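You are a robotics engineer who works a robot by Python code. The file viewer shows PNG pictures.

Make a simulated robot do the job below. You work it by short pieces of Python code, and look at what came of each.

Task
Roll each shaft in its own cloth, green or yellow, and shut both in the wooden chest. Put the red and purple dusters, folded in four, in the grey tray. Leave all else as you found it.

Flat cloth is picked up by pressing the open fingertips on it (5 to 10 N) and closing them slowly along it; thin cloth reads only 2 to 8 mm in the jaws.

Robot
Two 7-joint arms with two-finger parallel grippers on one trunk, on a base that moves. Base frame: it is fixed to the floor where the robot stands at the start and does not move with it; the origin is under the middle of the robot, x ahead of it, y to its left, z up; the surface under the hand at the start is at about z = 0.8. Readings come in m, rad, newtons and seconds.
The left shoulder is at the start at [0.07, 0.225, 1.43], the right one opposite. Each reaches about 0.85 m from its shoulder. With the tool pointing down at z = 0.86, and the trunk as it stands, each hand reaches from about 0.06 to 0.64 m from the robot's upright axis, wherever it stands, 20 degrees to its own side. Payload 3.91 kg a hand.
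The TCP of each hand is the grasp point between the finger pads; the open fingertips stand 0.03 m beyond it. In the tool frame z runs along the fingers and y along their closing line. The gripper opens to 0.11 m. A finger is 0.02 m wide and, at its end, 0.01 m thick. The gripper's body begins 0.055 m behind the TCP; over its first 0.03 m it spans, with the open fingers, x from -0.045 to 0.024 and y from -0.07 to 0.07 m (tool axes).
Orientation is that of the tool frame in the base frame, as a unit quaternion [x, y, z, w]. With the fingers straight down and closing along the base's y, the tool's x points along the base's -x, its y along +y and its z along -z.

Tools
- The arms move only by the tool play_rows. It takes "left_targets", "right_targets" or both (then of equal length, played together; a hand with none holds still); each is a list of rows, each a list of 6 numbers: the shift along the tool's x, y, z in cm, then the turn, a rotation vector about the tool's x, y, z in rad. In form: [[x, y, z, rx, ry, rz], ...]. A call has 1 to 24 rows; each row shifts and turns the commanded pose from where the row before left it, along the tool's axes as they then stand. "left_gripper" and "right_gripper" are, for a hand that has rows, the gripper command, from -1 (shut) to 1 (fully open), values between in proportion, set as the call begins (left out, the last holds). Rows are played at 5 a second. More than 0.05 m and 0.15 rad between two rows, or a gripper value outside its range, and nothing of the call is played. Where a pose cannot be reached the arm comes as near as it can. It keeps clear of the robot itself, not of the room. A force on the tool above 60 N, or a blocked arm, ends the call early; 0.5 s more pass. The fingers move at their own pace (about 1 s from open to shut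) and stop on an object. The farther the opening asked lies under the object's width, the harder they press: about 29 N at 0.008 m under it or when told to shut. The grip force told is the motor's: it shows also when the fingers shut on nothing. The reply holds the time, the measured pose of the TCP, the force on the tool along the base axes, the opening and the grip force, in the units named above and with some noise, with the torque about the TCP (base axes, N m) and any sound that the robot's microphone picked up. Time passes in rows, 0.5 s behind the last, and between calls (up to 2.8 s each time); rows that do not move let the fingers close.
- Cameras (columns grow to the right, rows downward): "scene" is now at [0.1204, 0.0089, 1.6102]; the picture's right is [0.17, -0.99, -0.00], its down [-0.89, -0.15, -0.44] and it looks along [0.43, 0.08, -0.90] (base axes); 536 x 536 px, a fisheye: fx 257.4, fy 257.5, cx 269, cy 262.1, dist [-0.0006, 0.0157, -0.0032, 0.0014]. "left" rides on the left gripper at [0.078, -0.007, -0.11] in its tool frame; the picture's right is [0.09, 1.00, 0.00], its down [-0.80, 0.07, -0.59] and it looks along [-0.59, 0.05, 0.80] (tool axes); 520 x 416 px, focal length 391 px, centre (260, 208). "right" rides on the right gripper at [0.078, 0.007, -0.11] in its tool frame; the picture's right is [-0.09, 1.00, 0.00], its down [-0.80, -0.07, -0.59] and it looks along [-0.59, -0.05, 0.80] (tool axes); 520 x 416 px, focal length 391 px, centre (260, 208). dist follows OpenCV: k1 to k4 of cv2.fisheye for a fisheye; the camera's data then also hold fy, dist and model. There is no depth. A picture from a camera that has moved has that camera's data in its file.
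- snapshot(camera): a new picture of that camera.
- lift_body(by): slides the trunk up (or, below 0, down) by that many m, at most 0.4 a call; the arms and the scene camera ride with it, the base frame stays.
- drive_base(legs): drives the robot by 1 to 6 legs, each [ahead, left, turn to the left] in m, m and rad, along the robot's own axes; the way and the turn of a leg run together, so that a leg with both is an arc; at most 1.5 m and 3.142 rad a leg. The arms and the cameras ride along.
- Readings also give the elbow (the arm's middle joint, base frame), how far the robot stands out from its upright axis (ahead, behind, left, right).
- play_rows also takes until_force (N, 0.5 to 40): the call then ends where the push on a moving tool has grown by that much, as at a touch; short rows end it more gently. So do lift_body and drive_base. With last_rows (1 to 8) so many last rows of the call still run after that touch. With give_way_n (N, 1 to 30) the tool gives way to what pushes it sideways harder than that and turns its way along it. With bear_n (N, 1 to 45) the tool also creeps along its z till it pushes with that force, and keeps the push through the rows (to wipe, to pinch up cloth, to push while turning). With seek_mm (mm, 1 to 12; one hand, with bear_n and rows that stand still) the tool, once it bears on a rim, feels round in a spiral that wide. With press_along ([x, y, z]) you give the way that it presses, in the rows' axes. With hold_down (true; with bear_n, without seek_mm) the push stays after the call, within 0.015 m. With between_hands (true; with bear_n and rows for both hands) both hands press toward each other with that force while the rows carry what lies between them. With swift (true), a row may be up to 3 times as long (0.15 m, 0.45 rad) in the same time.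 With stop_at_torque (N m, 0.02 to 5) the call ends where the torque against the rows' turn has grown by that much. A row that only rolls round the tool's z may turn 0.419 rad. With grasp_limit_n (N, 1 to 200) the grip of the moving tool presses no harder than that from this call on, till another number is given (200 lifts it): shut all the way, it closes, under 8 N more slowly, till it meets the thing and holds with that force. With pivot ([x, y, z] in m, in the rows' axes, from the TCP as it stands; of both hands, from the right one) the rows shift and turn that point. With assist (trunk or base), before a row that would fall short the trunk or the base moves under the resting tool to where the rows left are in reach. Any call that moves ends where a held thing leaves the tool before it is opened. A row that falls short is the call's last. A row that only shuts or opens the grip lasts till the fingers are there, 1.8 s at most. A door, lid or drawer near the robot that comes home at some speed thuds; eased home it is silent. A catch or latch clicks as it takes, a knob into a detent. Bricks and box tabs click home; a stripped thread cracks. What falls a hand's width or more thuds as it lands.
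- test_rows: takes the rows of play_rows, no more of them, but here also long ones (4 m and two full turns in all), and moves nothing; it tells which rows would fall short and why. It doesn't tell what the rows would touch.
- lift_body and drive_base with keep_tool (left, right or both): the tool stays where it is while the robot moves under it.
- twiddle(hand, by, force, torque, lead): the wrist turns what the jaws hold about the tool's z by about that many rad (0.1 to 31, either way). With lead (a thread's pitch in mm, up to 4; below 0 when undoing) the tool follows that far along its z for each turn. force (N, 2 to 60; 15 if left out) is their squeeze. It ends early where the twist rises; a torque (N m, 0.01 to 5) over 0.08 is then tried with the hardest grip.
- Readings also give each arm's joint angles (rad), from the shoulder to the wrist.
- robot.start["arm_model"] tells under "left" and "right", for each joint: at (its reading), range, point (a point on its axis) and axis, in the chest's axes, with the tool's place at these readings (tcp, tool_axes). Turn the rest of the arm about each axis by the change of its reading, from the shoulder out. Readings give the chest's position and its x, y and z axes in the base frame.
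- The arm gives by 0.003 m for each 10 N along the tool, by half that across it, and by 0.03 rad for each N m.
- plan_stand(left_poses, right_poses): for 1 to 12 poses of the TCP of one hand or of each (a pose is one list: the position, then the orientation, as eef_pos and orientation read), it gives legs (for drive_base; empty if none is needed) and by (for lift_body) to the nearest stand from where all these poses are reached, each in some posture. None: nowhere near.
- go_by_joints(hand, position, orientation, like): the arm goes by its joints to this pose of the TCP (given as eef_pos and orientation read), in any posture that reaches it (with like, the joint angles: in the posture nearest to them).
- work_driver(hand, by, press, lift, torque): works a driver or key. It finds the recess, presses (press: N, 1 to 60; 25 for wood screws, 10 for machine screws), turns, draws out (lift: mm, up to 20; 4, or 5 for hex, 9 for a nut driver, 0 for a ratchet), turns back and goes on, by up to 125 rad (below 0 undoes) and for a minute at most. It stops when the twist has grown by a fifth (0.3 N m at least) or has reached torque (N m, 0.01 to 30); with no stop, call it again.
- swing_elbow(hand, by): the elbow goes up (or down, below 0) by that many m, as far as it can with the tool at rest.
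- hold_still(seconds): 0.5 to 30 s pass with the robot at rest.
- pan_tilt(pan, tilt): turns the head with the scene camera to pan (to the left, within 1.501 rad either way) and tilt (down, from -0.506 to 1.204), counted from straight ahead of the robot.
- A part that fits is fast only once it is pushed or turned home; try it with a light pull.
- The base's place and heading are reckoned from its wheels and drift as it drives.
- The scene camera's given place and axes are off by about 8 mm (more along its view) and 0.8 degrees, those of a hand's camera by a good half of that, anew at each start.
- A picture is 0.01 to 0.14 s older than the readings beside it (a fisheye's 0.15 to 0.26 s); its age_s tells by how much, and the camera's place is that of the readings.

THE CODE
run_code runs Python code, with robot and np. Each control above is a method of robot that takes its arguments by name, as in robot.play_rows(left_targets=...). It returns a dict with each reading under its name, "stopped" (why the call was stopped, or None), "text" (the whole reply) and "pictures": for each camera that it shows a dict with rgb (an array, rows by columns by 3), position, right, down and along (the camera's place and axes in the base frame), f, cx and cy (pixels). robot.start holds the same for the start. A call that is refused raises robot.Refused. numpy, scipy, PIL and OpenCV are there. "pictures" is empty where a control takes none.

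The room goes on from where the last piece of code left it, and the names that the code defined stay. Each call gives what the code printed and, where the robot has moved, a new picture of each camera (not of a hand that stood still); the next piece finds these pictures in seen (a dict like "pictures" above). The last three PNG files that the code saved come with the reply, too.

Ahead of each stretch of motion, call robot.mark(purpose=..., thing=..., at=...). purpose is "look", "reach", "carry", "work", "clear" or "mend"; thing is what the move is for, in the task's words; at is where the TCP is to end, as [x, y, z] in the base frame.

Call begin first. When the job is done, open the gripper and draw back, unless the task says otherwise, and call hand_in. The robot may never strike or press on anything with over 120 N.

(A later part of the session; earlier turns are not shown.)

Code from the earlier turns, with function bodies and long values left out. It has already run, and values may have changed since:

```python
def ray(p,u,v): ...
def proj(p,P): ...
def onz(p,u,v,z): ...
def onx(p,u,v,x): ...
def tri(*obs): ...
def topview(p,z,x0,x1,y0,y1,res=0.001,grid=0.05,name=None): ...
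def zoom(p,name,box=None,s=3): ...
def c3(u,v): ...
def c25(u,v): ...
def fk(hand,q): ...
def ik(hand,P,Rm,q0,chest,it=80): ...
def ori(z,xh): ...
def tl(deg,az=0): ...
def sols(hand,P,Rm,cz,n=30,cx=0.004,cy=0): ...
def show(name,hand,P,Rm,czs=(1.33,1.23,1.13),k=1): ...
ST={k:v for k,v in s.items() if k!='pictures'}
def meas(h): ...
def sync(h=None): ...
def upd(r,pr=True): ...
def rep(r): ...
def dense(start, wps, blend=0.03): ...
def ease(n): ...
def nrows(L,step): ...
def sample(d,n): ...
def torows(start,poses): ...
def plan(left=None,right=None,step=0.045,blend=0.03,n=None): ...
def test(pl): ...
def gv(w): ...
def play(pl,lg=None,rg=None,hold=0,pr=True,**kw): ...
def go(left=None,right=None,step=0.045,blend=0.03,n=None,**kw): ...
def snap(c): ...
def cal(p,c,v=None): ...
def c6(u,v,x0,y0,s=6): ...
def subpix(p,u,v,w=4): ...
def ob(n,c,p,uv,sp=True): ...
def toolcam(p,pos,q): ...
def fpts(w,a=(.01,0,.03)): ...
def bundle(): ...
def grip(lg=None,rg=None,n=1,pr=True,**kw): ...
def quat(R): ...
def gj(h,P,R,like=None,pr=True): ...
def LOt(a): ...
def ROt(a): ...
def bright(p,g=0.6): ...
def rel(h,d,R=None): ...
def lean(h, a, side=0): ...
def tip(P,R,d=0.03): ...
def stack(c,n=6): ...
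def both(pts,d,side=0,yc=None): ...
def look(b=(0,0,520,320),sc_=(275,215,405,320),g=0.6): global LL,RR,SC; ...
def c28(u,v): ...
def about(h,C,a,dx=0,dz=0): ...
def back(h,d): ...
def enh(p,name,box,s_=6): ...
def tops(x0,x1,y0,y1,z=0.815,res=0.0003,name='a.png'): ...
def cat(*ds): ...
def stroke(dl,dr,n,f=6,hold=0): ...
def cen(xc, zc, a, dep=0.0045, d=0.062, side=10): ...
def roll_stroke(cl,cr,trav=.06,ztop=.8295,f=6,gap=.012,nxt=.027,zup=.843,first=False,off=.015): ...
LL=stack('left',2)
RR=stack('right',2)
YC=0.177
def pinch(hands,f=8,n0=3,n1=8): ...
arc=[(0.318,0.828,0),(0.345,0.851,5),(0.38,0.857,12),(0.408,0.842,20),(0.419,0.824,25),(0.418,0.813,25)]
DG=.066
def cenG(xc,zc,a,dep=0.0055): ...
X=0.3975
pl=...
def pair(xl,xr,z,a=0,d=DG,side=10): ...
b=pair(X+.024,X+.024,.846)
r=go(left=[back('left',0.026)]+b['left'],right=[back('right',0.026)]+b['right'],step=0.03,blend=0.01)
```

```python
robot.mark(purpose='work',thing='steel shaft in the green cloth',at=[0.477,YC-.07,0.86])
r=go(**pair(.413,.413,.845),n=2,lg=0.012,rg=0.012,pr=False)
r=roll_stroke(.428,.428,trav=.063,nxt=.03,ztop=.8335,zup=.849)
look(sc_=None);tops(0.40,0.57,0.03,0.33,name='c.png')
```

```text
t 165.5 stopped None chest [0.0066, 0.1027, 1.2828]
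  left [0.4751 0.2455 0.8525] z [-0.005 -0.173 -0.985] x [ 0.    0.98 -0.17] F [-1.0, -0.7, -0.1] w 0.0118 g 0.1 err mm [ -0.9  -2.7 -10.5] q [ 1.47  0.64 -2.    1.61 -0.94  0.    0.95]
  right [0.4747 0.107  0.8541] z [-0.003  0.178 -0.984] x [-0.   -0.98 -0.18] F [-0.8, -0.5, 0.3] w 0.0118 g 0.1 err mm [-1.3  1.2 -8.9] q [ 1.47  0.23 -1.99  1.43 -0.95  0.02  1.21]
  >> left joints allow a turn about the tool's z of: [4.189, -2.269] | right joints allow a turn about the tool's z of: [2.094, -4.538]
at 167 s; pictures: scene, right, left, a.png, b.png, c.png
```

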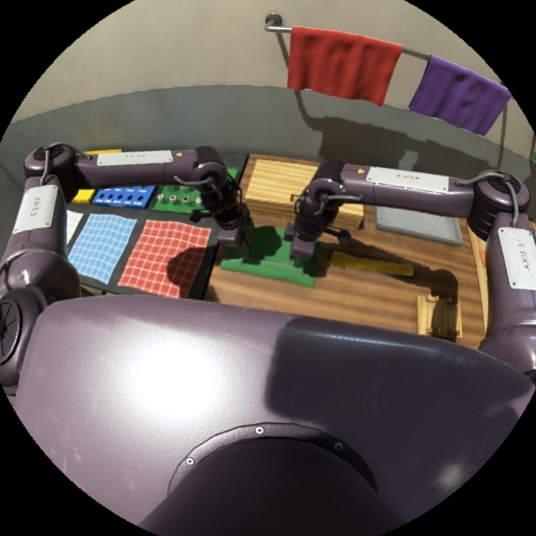

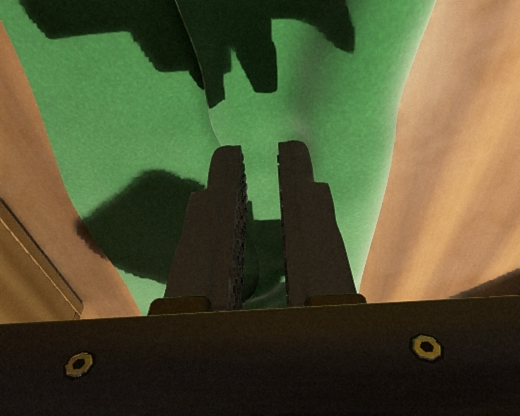

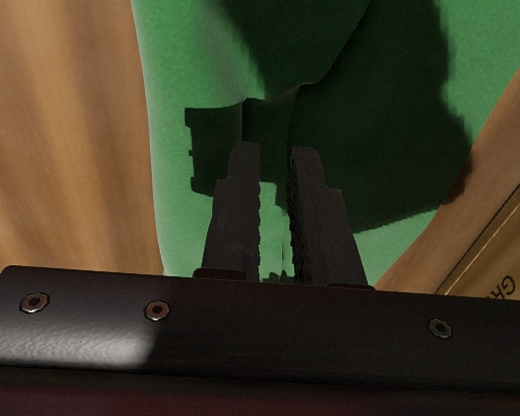

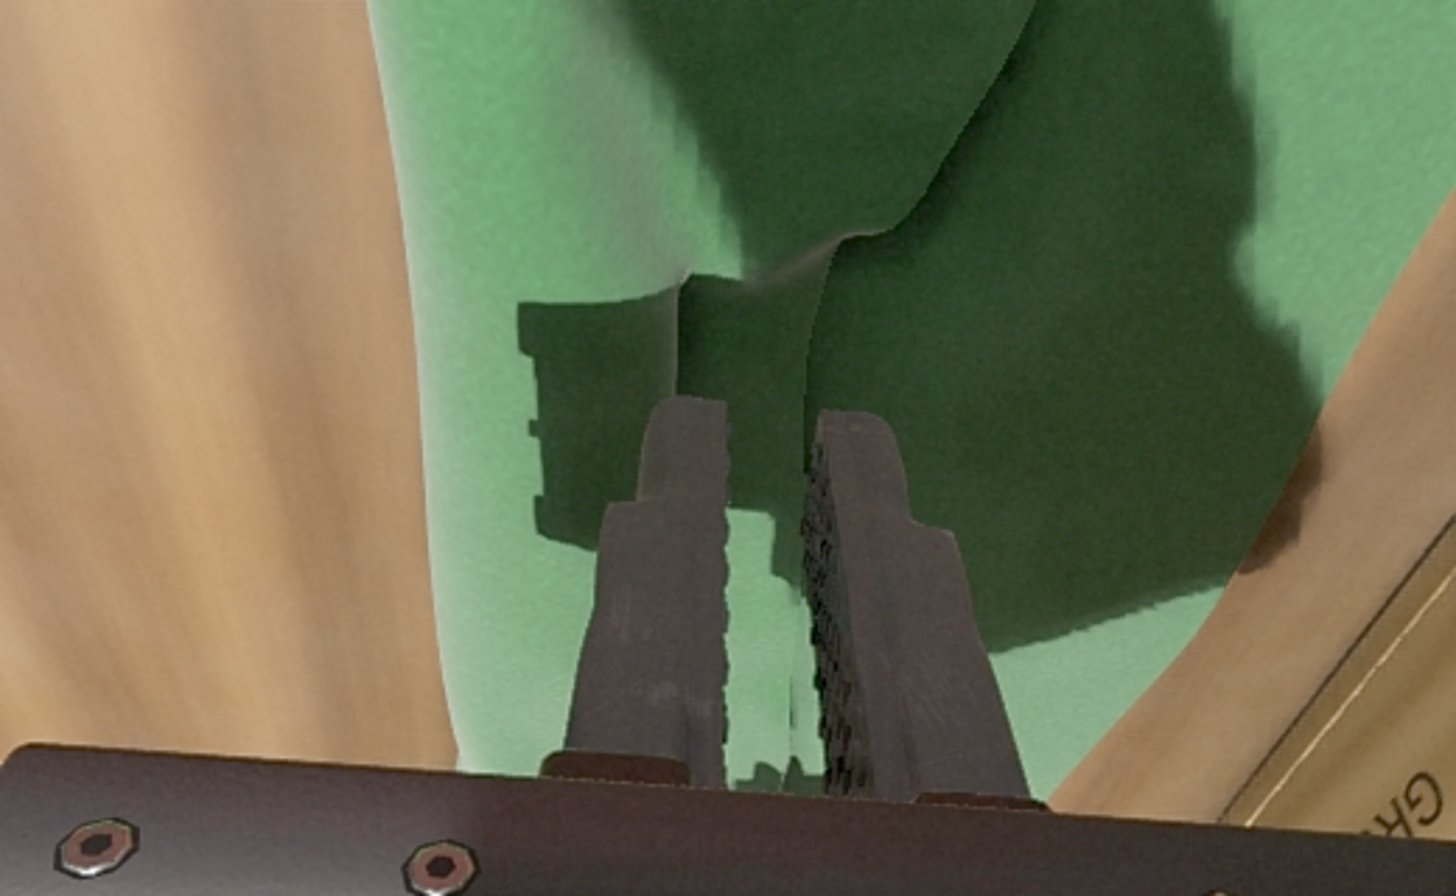

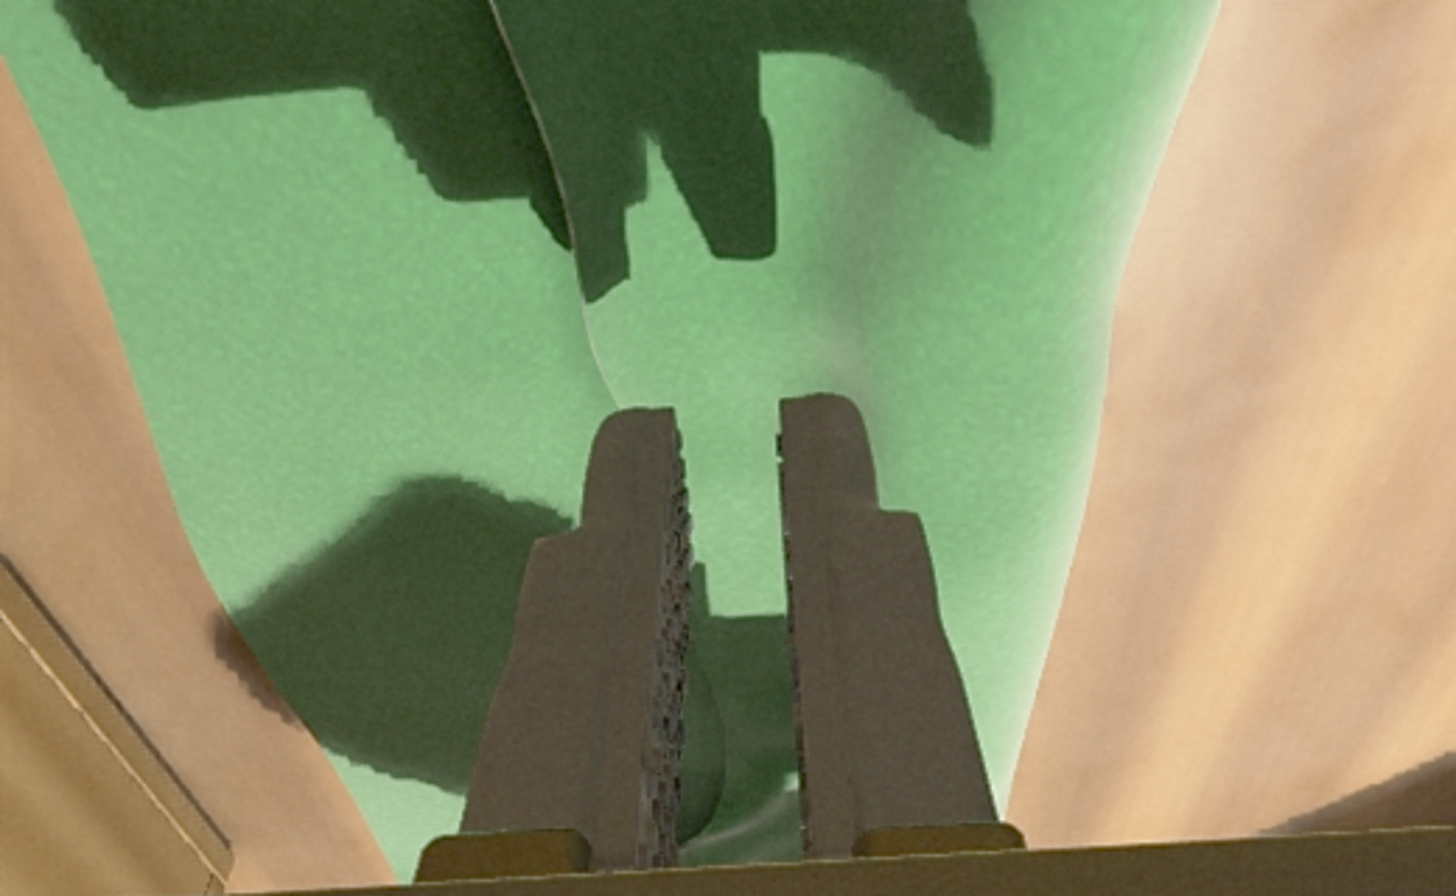

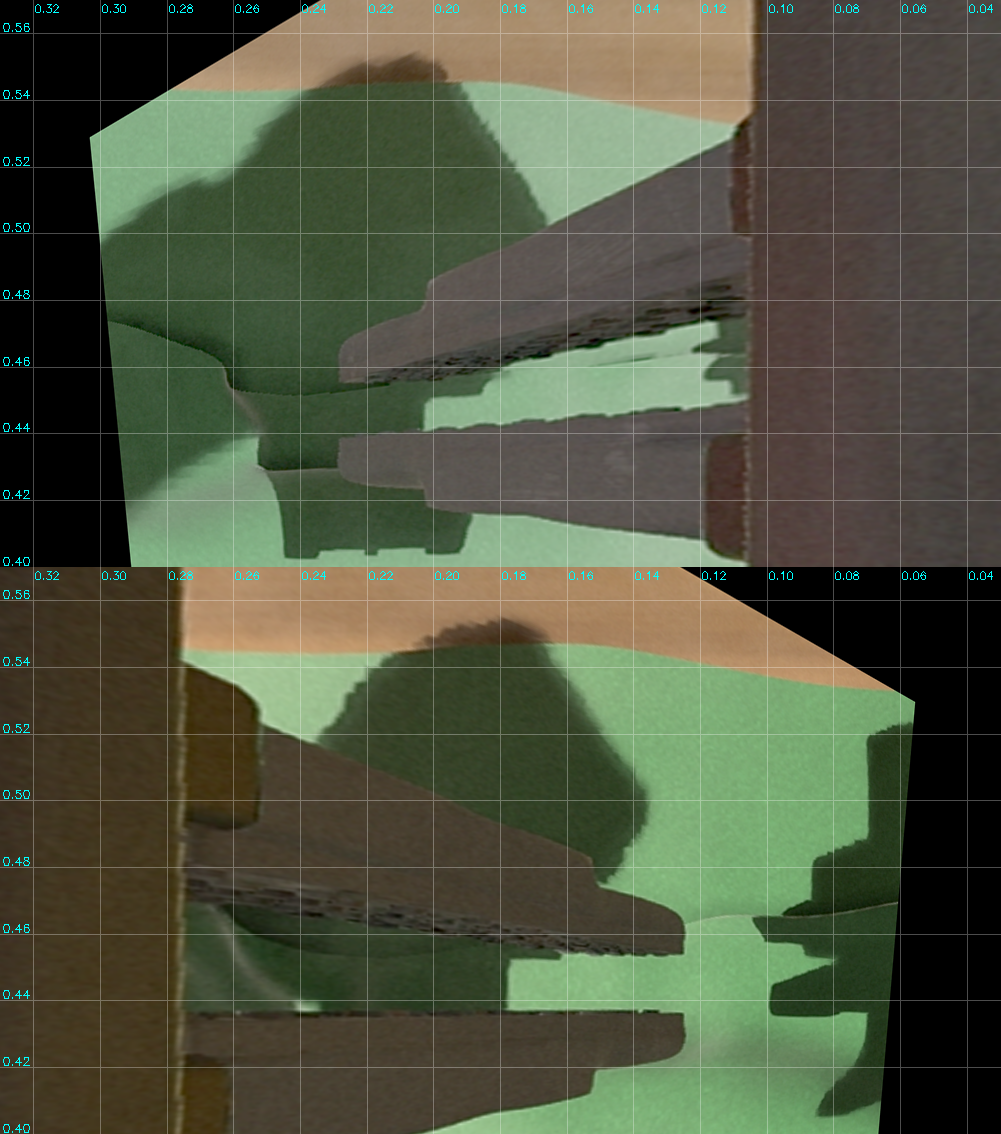

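```python
SC=stack('scene',10)
tops(0.36,0.50,0.03,0.33,name='a.png',res=0.00025)
t=topview(bright(SC,.7),0.815,0.34,0.58,0.0,0.34,res=0.0003,grid=0.02,name='b.png')
```

```text
at 167 s; pictures: a.png, b.png
```

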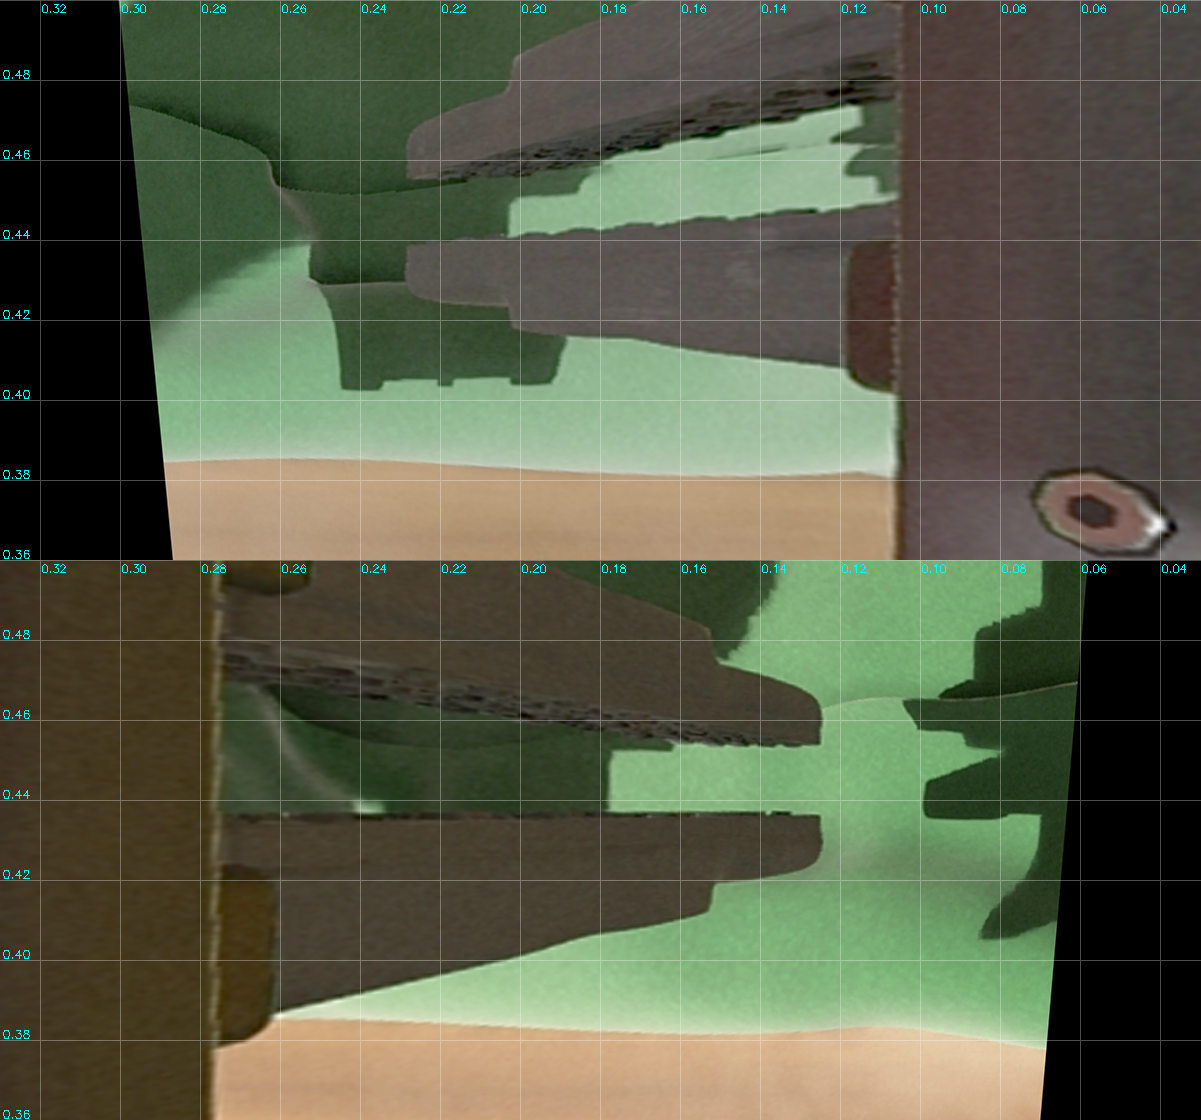

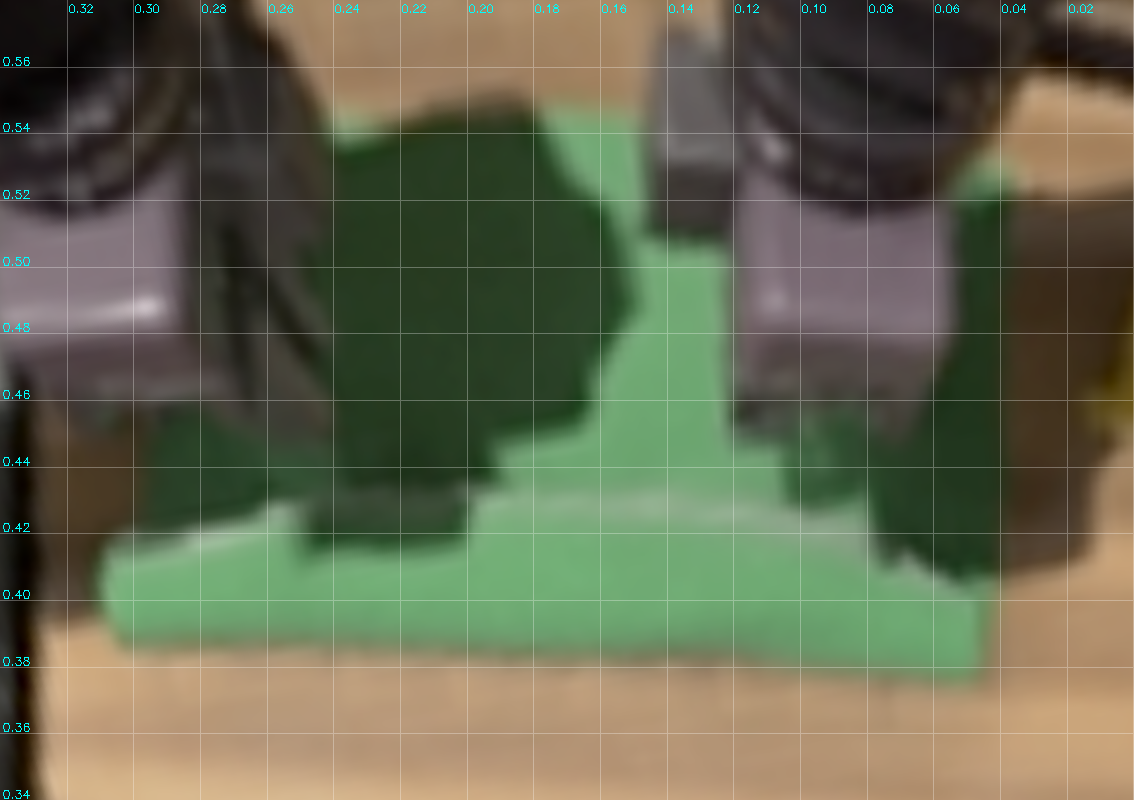

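```python
robot.mark(purpose='mend',thing='steel shaft in the green cloth',at=[0.405,YC-.07,0.84])
r=go(**pair(.404,.404,.846,-5),step=0.025,lg=0.042,rg=0.042,pr=False)
sync();look(sc_=None);tops(0.36,0.48,0.03,0.33,name='c.png',res=0.00025)
```

```text
at 168 s; pictures: scene, right, left, a.png, b.png, c.png
```

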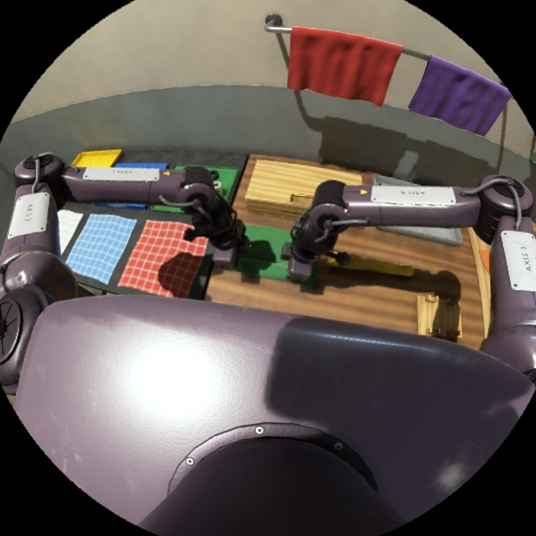

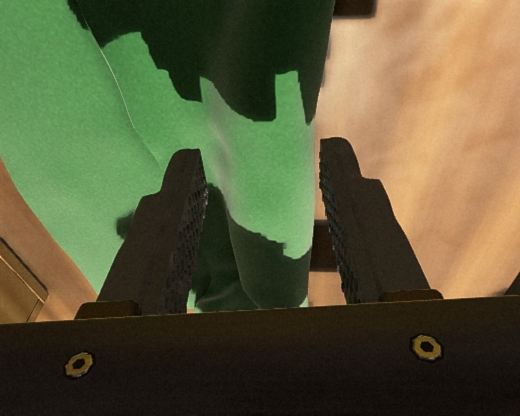

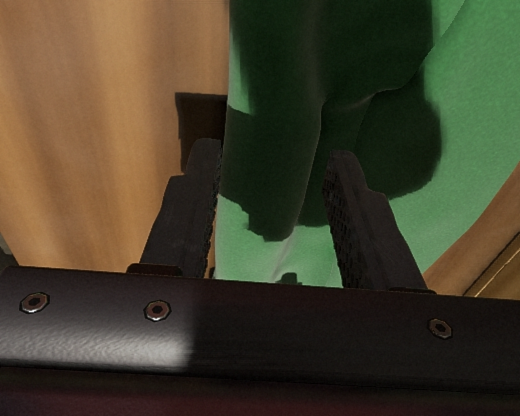

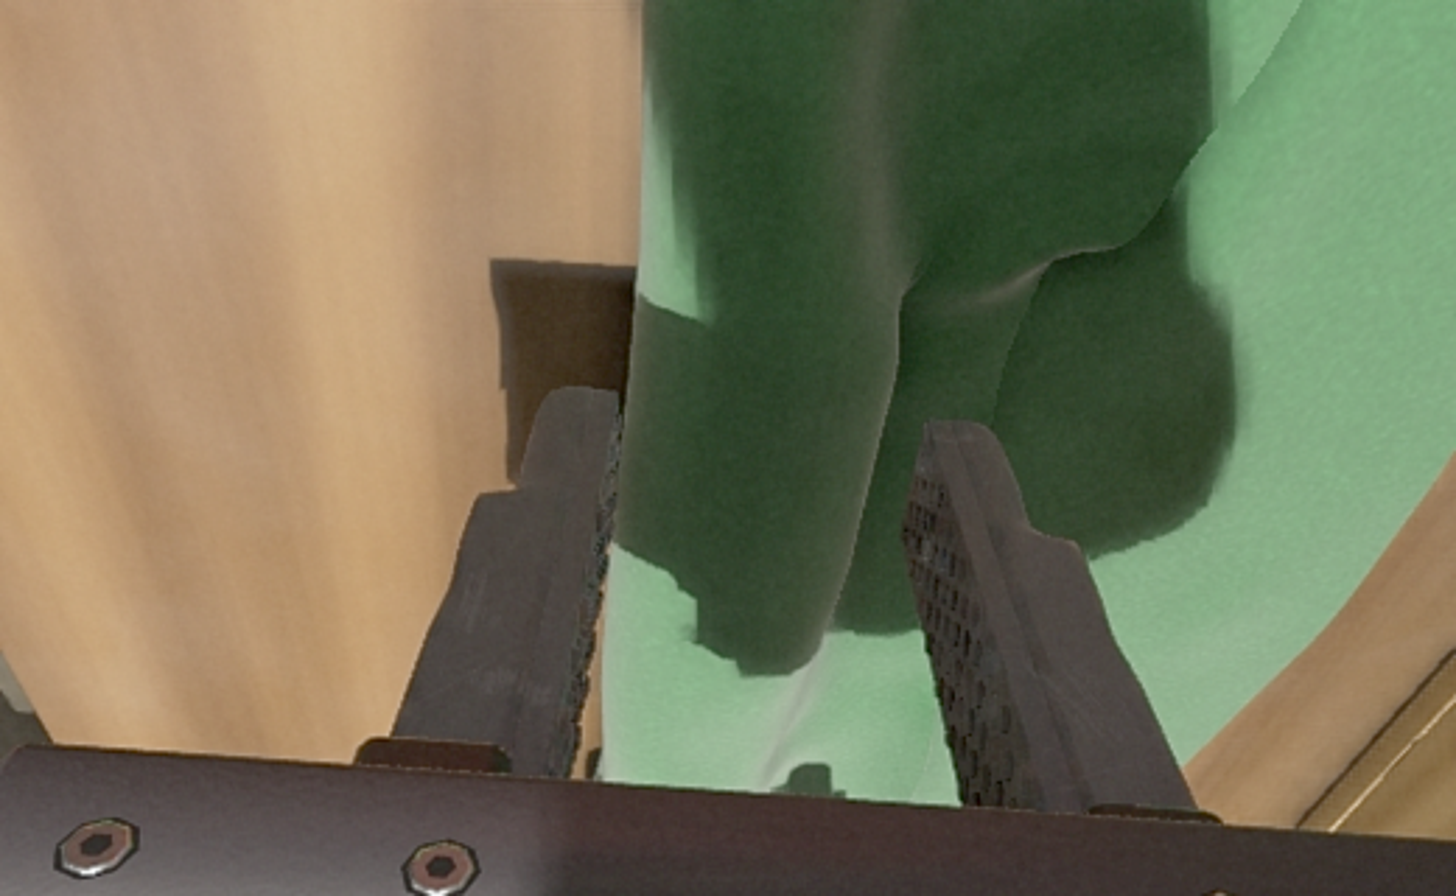

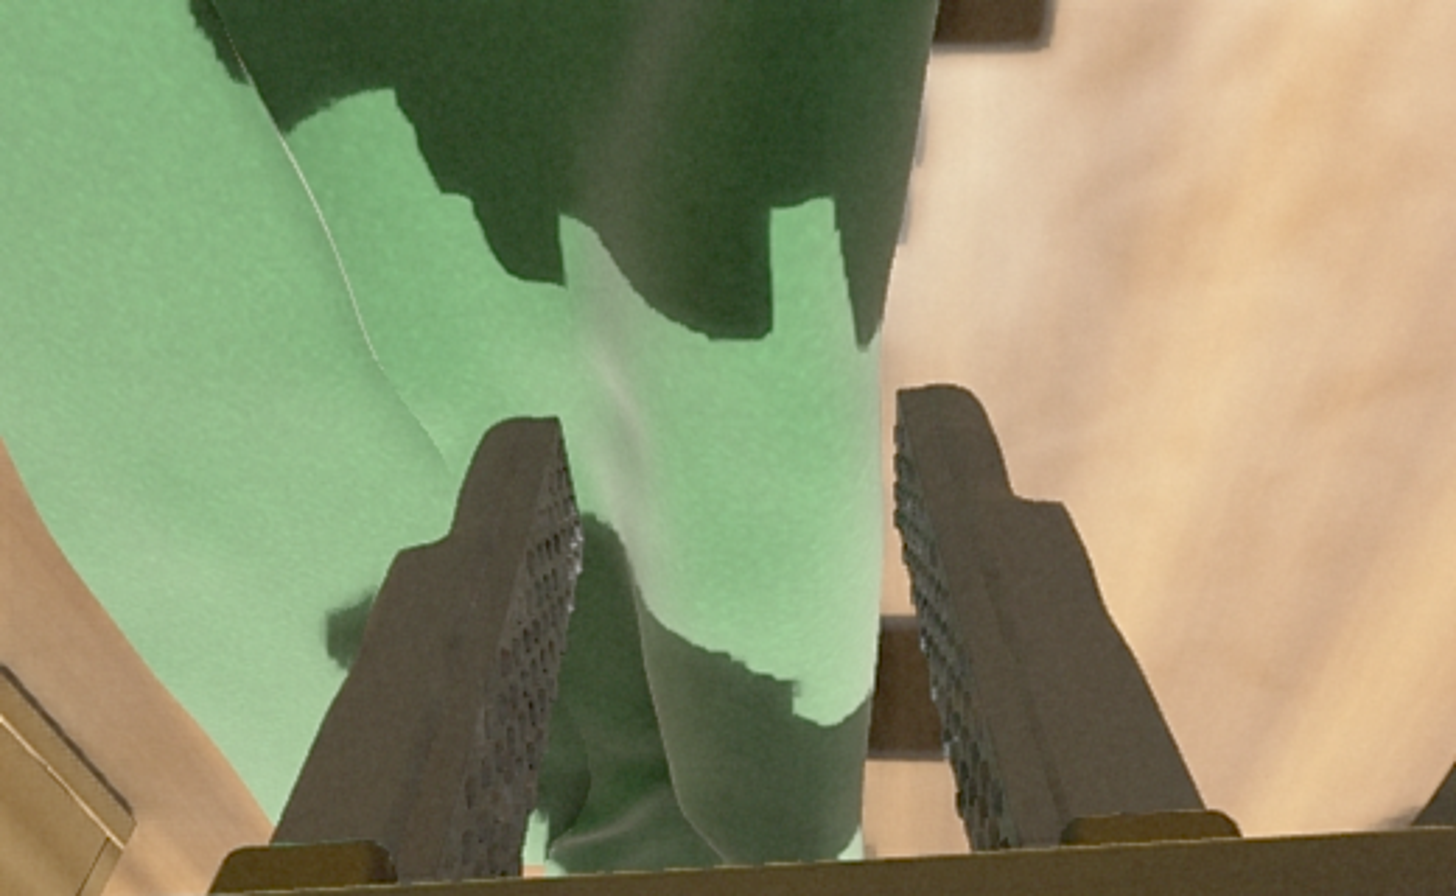

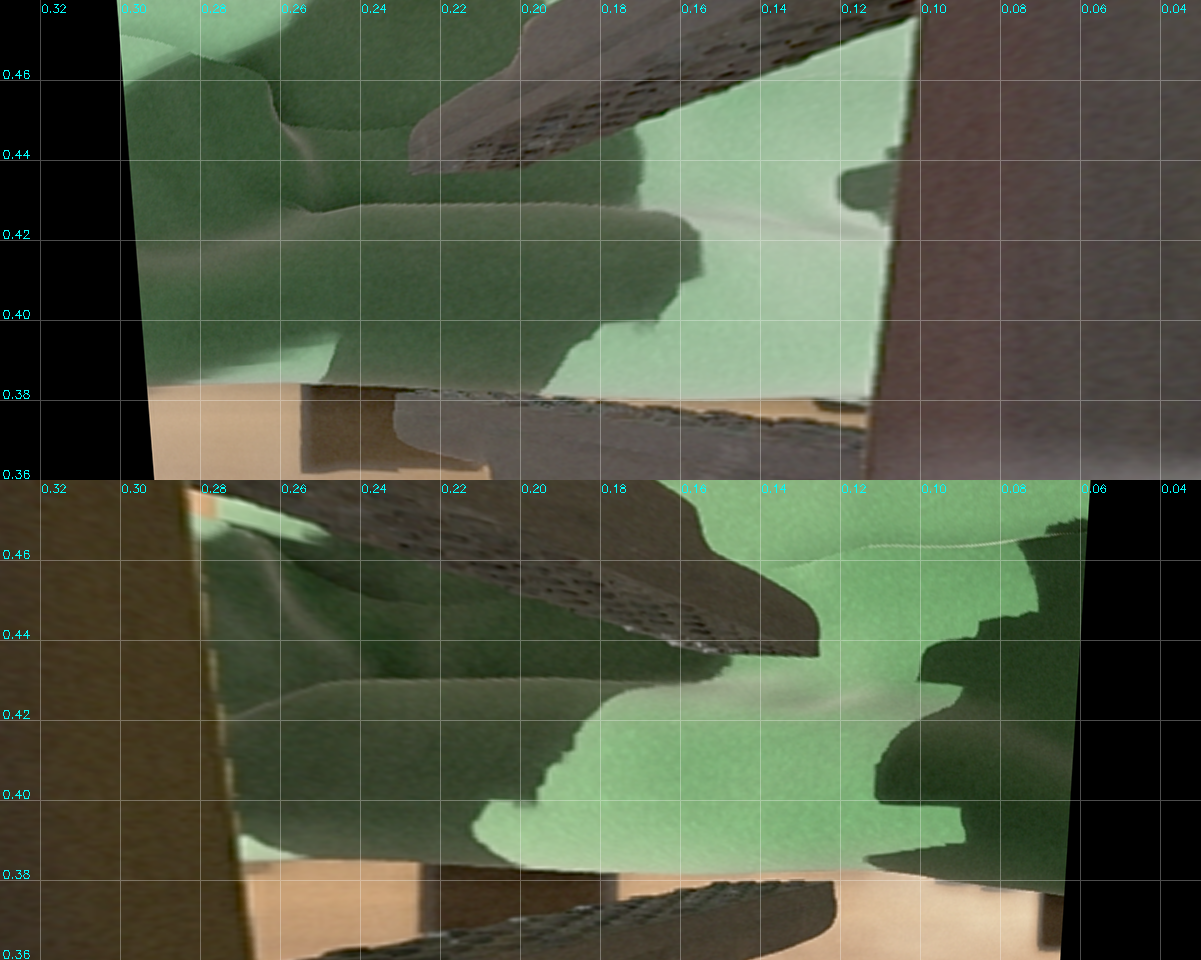

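```python
X=0.405
r=go(**cat(cenG(X-.001,.838,-8),cenG(X,.8145,-8)),step=0.016,blend=0.008,lg=0.038,rg=0.038,pr=False)
r=grip(lg=0,rg=0,n=1,grasp_limit_n=25)
if min(ST['left_grip_width'],ST['right_grip_width'])>0.02:
    X=0.345
    pl=plan(**cat(cenG(.398,.829,-14),cenG(X,.828,-35)),step=0.03,blend=0.008)
    r=test(pl)
    if 'every row' in r['text']: r=play(pl)
look(sc_=(200,205,350,320))
```

```text
t 170.4 stopped None chest [0.0057, 0.1027, 1.2837]
  left [0.4014 0.2478 0.8384] z [ 0.141 -0.177 -0.974] x [ 0.03  0.98 -0.17] F [0.5, -1.8, -0.4] w 0.0268 g 23.6 err mm [-0.2  0.5  0. ] q [ 1.41  0.82 -2.05  1.94 -0.79 -0.34  0.97]
  right [0.4022 0.1067 0.8381] z [ 0.14   0.18  -0.974] x [ 0.03 -0.98 -0.18] F [0.3, 1.0, -0.3] w 0.0268 g 23.4 err mm [ 0.6 -0.  -0.3] q [ 1.42  0.31 -2.04  1.74 -0.87 -0.34  1.34]
  >> left joints allow a turn about the tool's z of: [4.189, -2.094] | right joints allow a turn about the tool's z of: [2.269, -4.712]
test: every row is in reach
t 172.7 stopped None chest [0.0047, 0.1032, 1.2822]
  left [0.3309 0.248  0.8474] z [ 0.566 -0.172 -0.806] x [ 0.1   0.99 -0.14] F [0.0, -0.1, -4.1] w 0.0268 g 22.3 err mm [-0.3  0.7 -0.4] q [ 1.15  1.02 -2.35  2.26  0.37 -0.96  0.04]
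  right [0.3317 0.1071 0.8471] z [ 0.565  0.177 -0.806] x [ 0.1  -0.98 -0.15] F [-1.8, -1.0, -2.9] w 0.0268 g 24.0 err mm [ 0.5  0.4 -0.7] q [ 1.32  0.19 -2.18  2.02 -0.92 -1.13  1.61]
  >> left joints allow a turn about the tool's z of: [3.142, -3.316] | right joints allow a turn about the tool's z of: [4.887, -1.571]
at 173 s; pictures: scene, right, left, a.png, b.png, c.png
```

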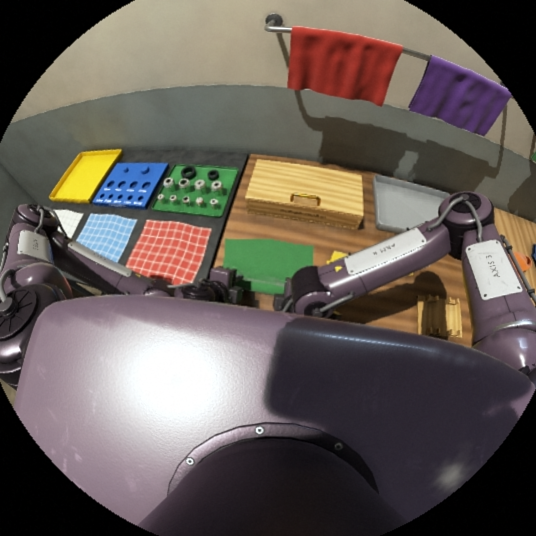

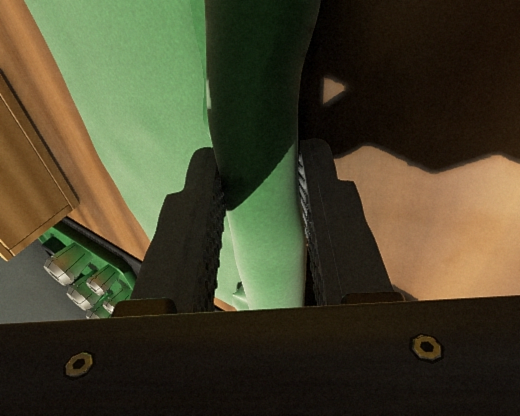

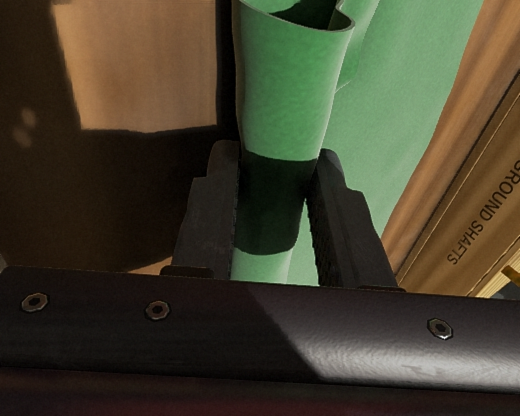

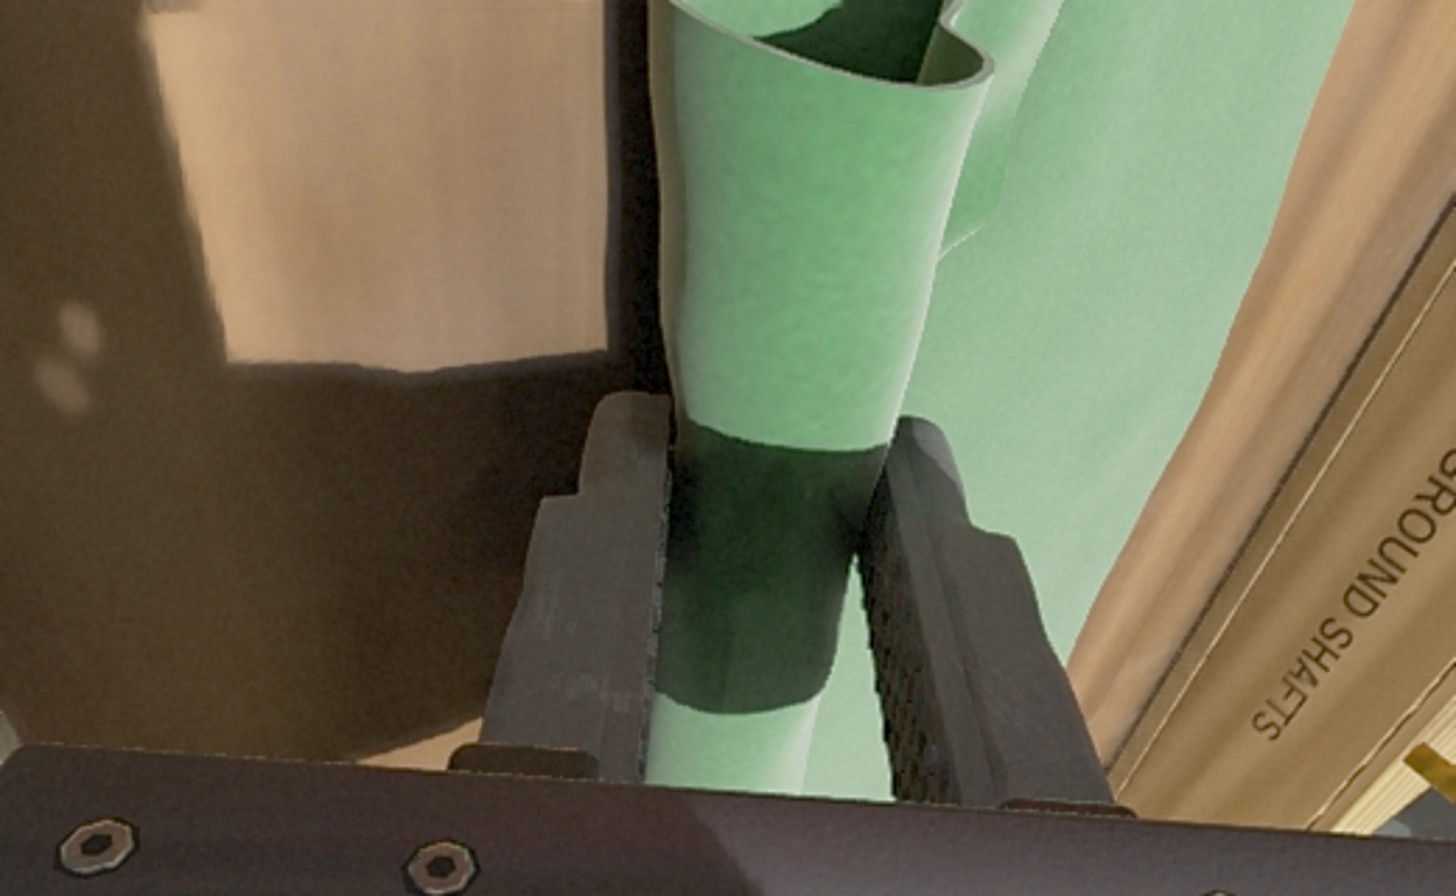

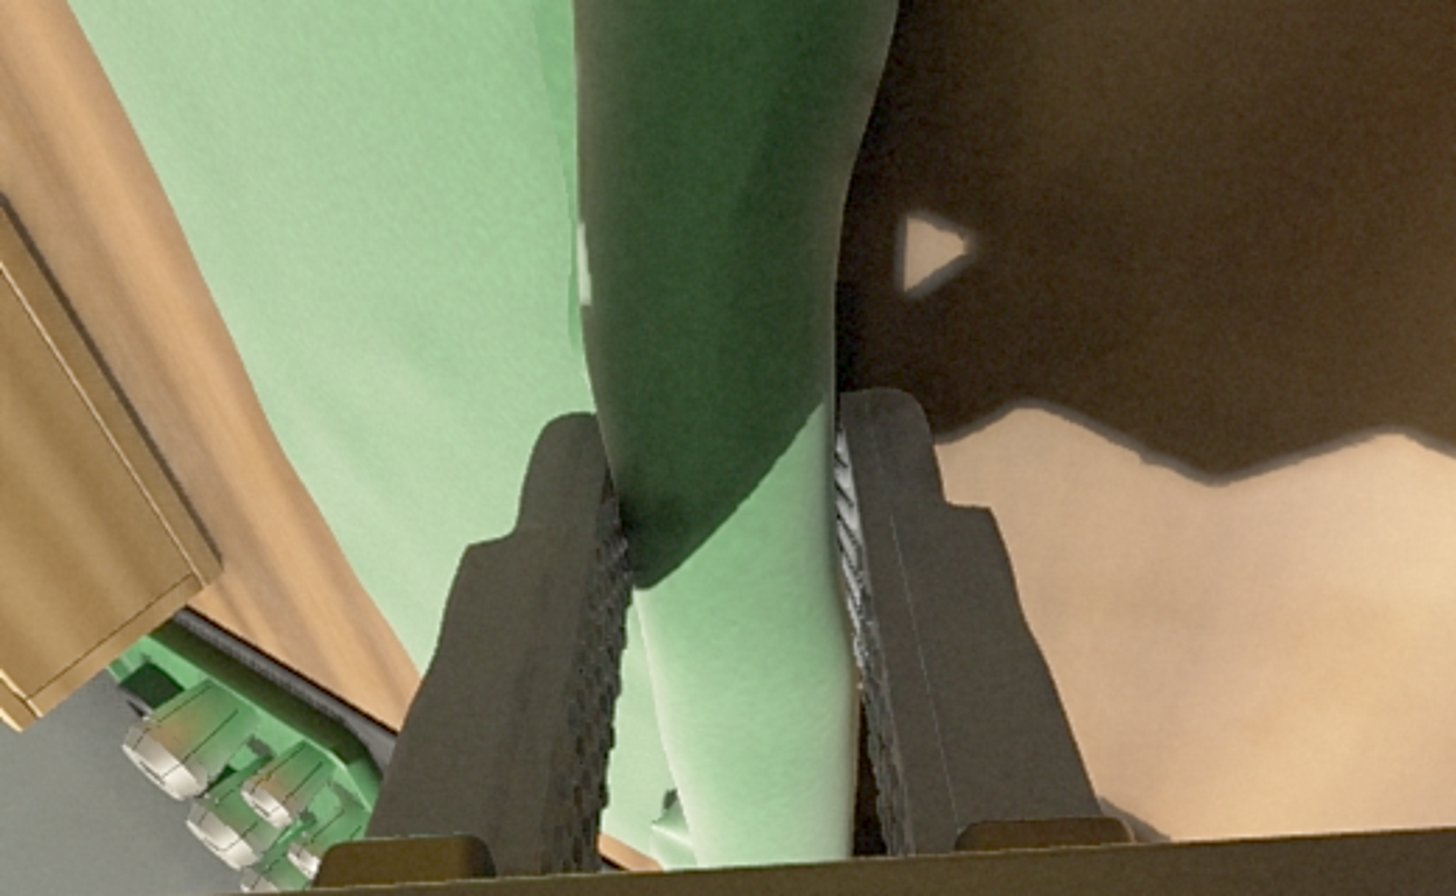

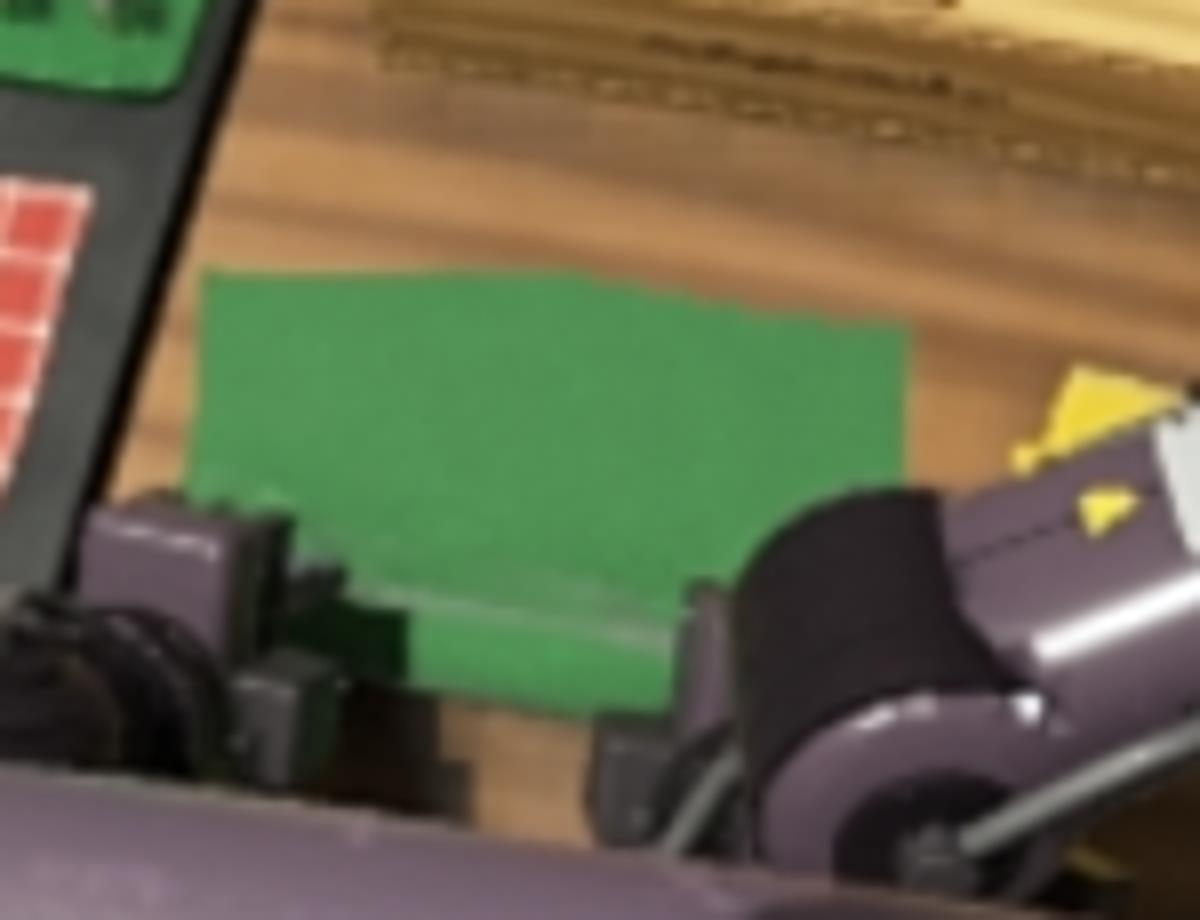

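```python
pl=plan(**cat(cenG(X+.012,.829,0),cenG(X+.031,.828,24),cenG(X+.034,.821,16),cenG(X+.034,.8175,8)),step=0.03,blend=0.005)
r=test(pl)
if 'every row' in r['text']: r=play(pl)
look(sc_=None)
```

```text
test: every row is in reach
t 176.9 stopped None chest [0.006, 0.103, 1.2827]
  left [0.3821 0.2481 0.841 ] z [-0.13  -0.176 -0.976] x [-0.02  0.98 -0.17] F [0.7, -1.5, -2.4] w 0.0268 g 23.2 err mm [-0.3  0.8 -0.4] q [ 1.27  0.78 -1.81  1.8  -1.1  -0.1   0.98]
  right [0.3832 0.1071 0.8413] z [-0.137  0.175 -0.975] x [-0.02 -0.98 -0.17] F [0.6, -0.9, -1.5] w 0.0268 g 23.3 err mm [ 0.8  0.4 -0.1] q [ 1.4   0.29 -1.98  1.63 -0.98 -0.01  1.33]
  >> left joints allow a turn about the tool's z of: [4.189, -2.094] | right joints allow a turn about the tool's z of: [1.92, -4.712]
at 177 s; pictures: scene, right, left, a.png, b.png
```

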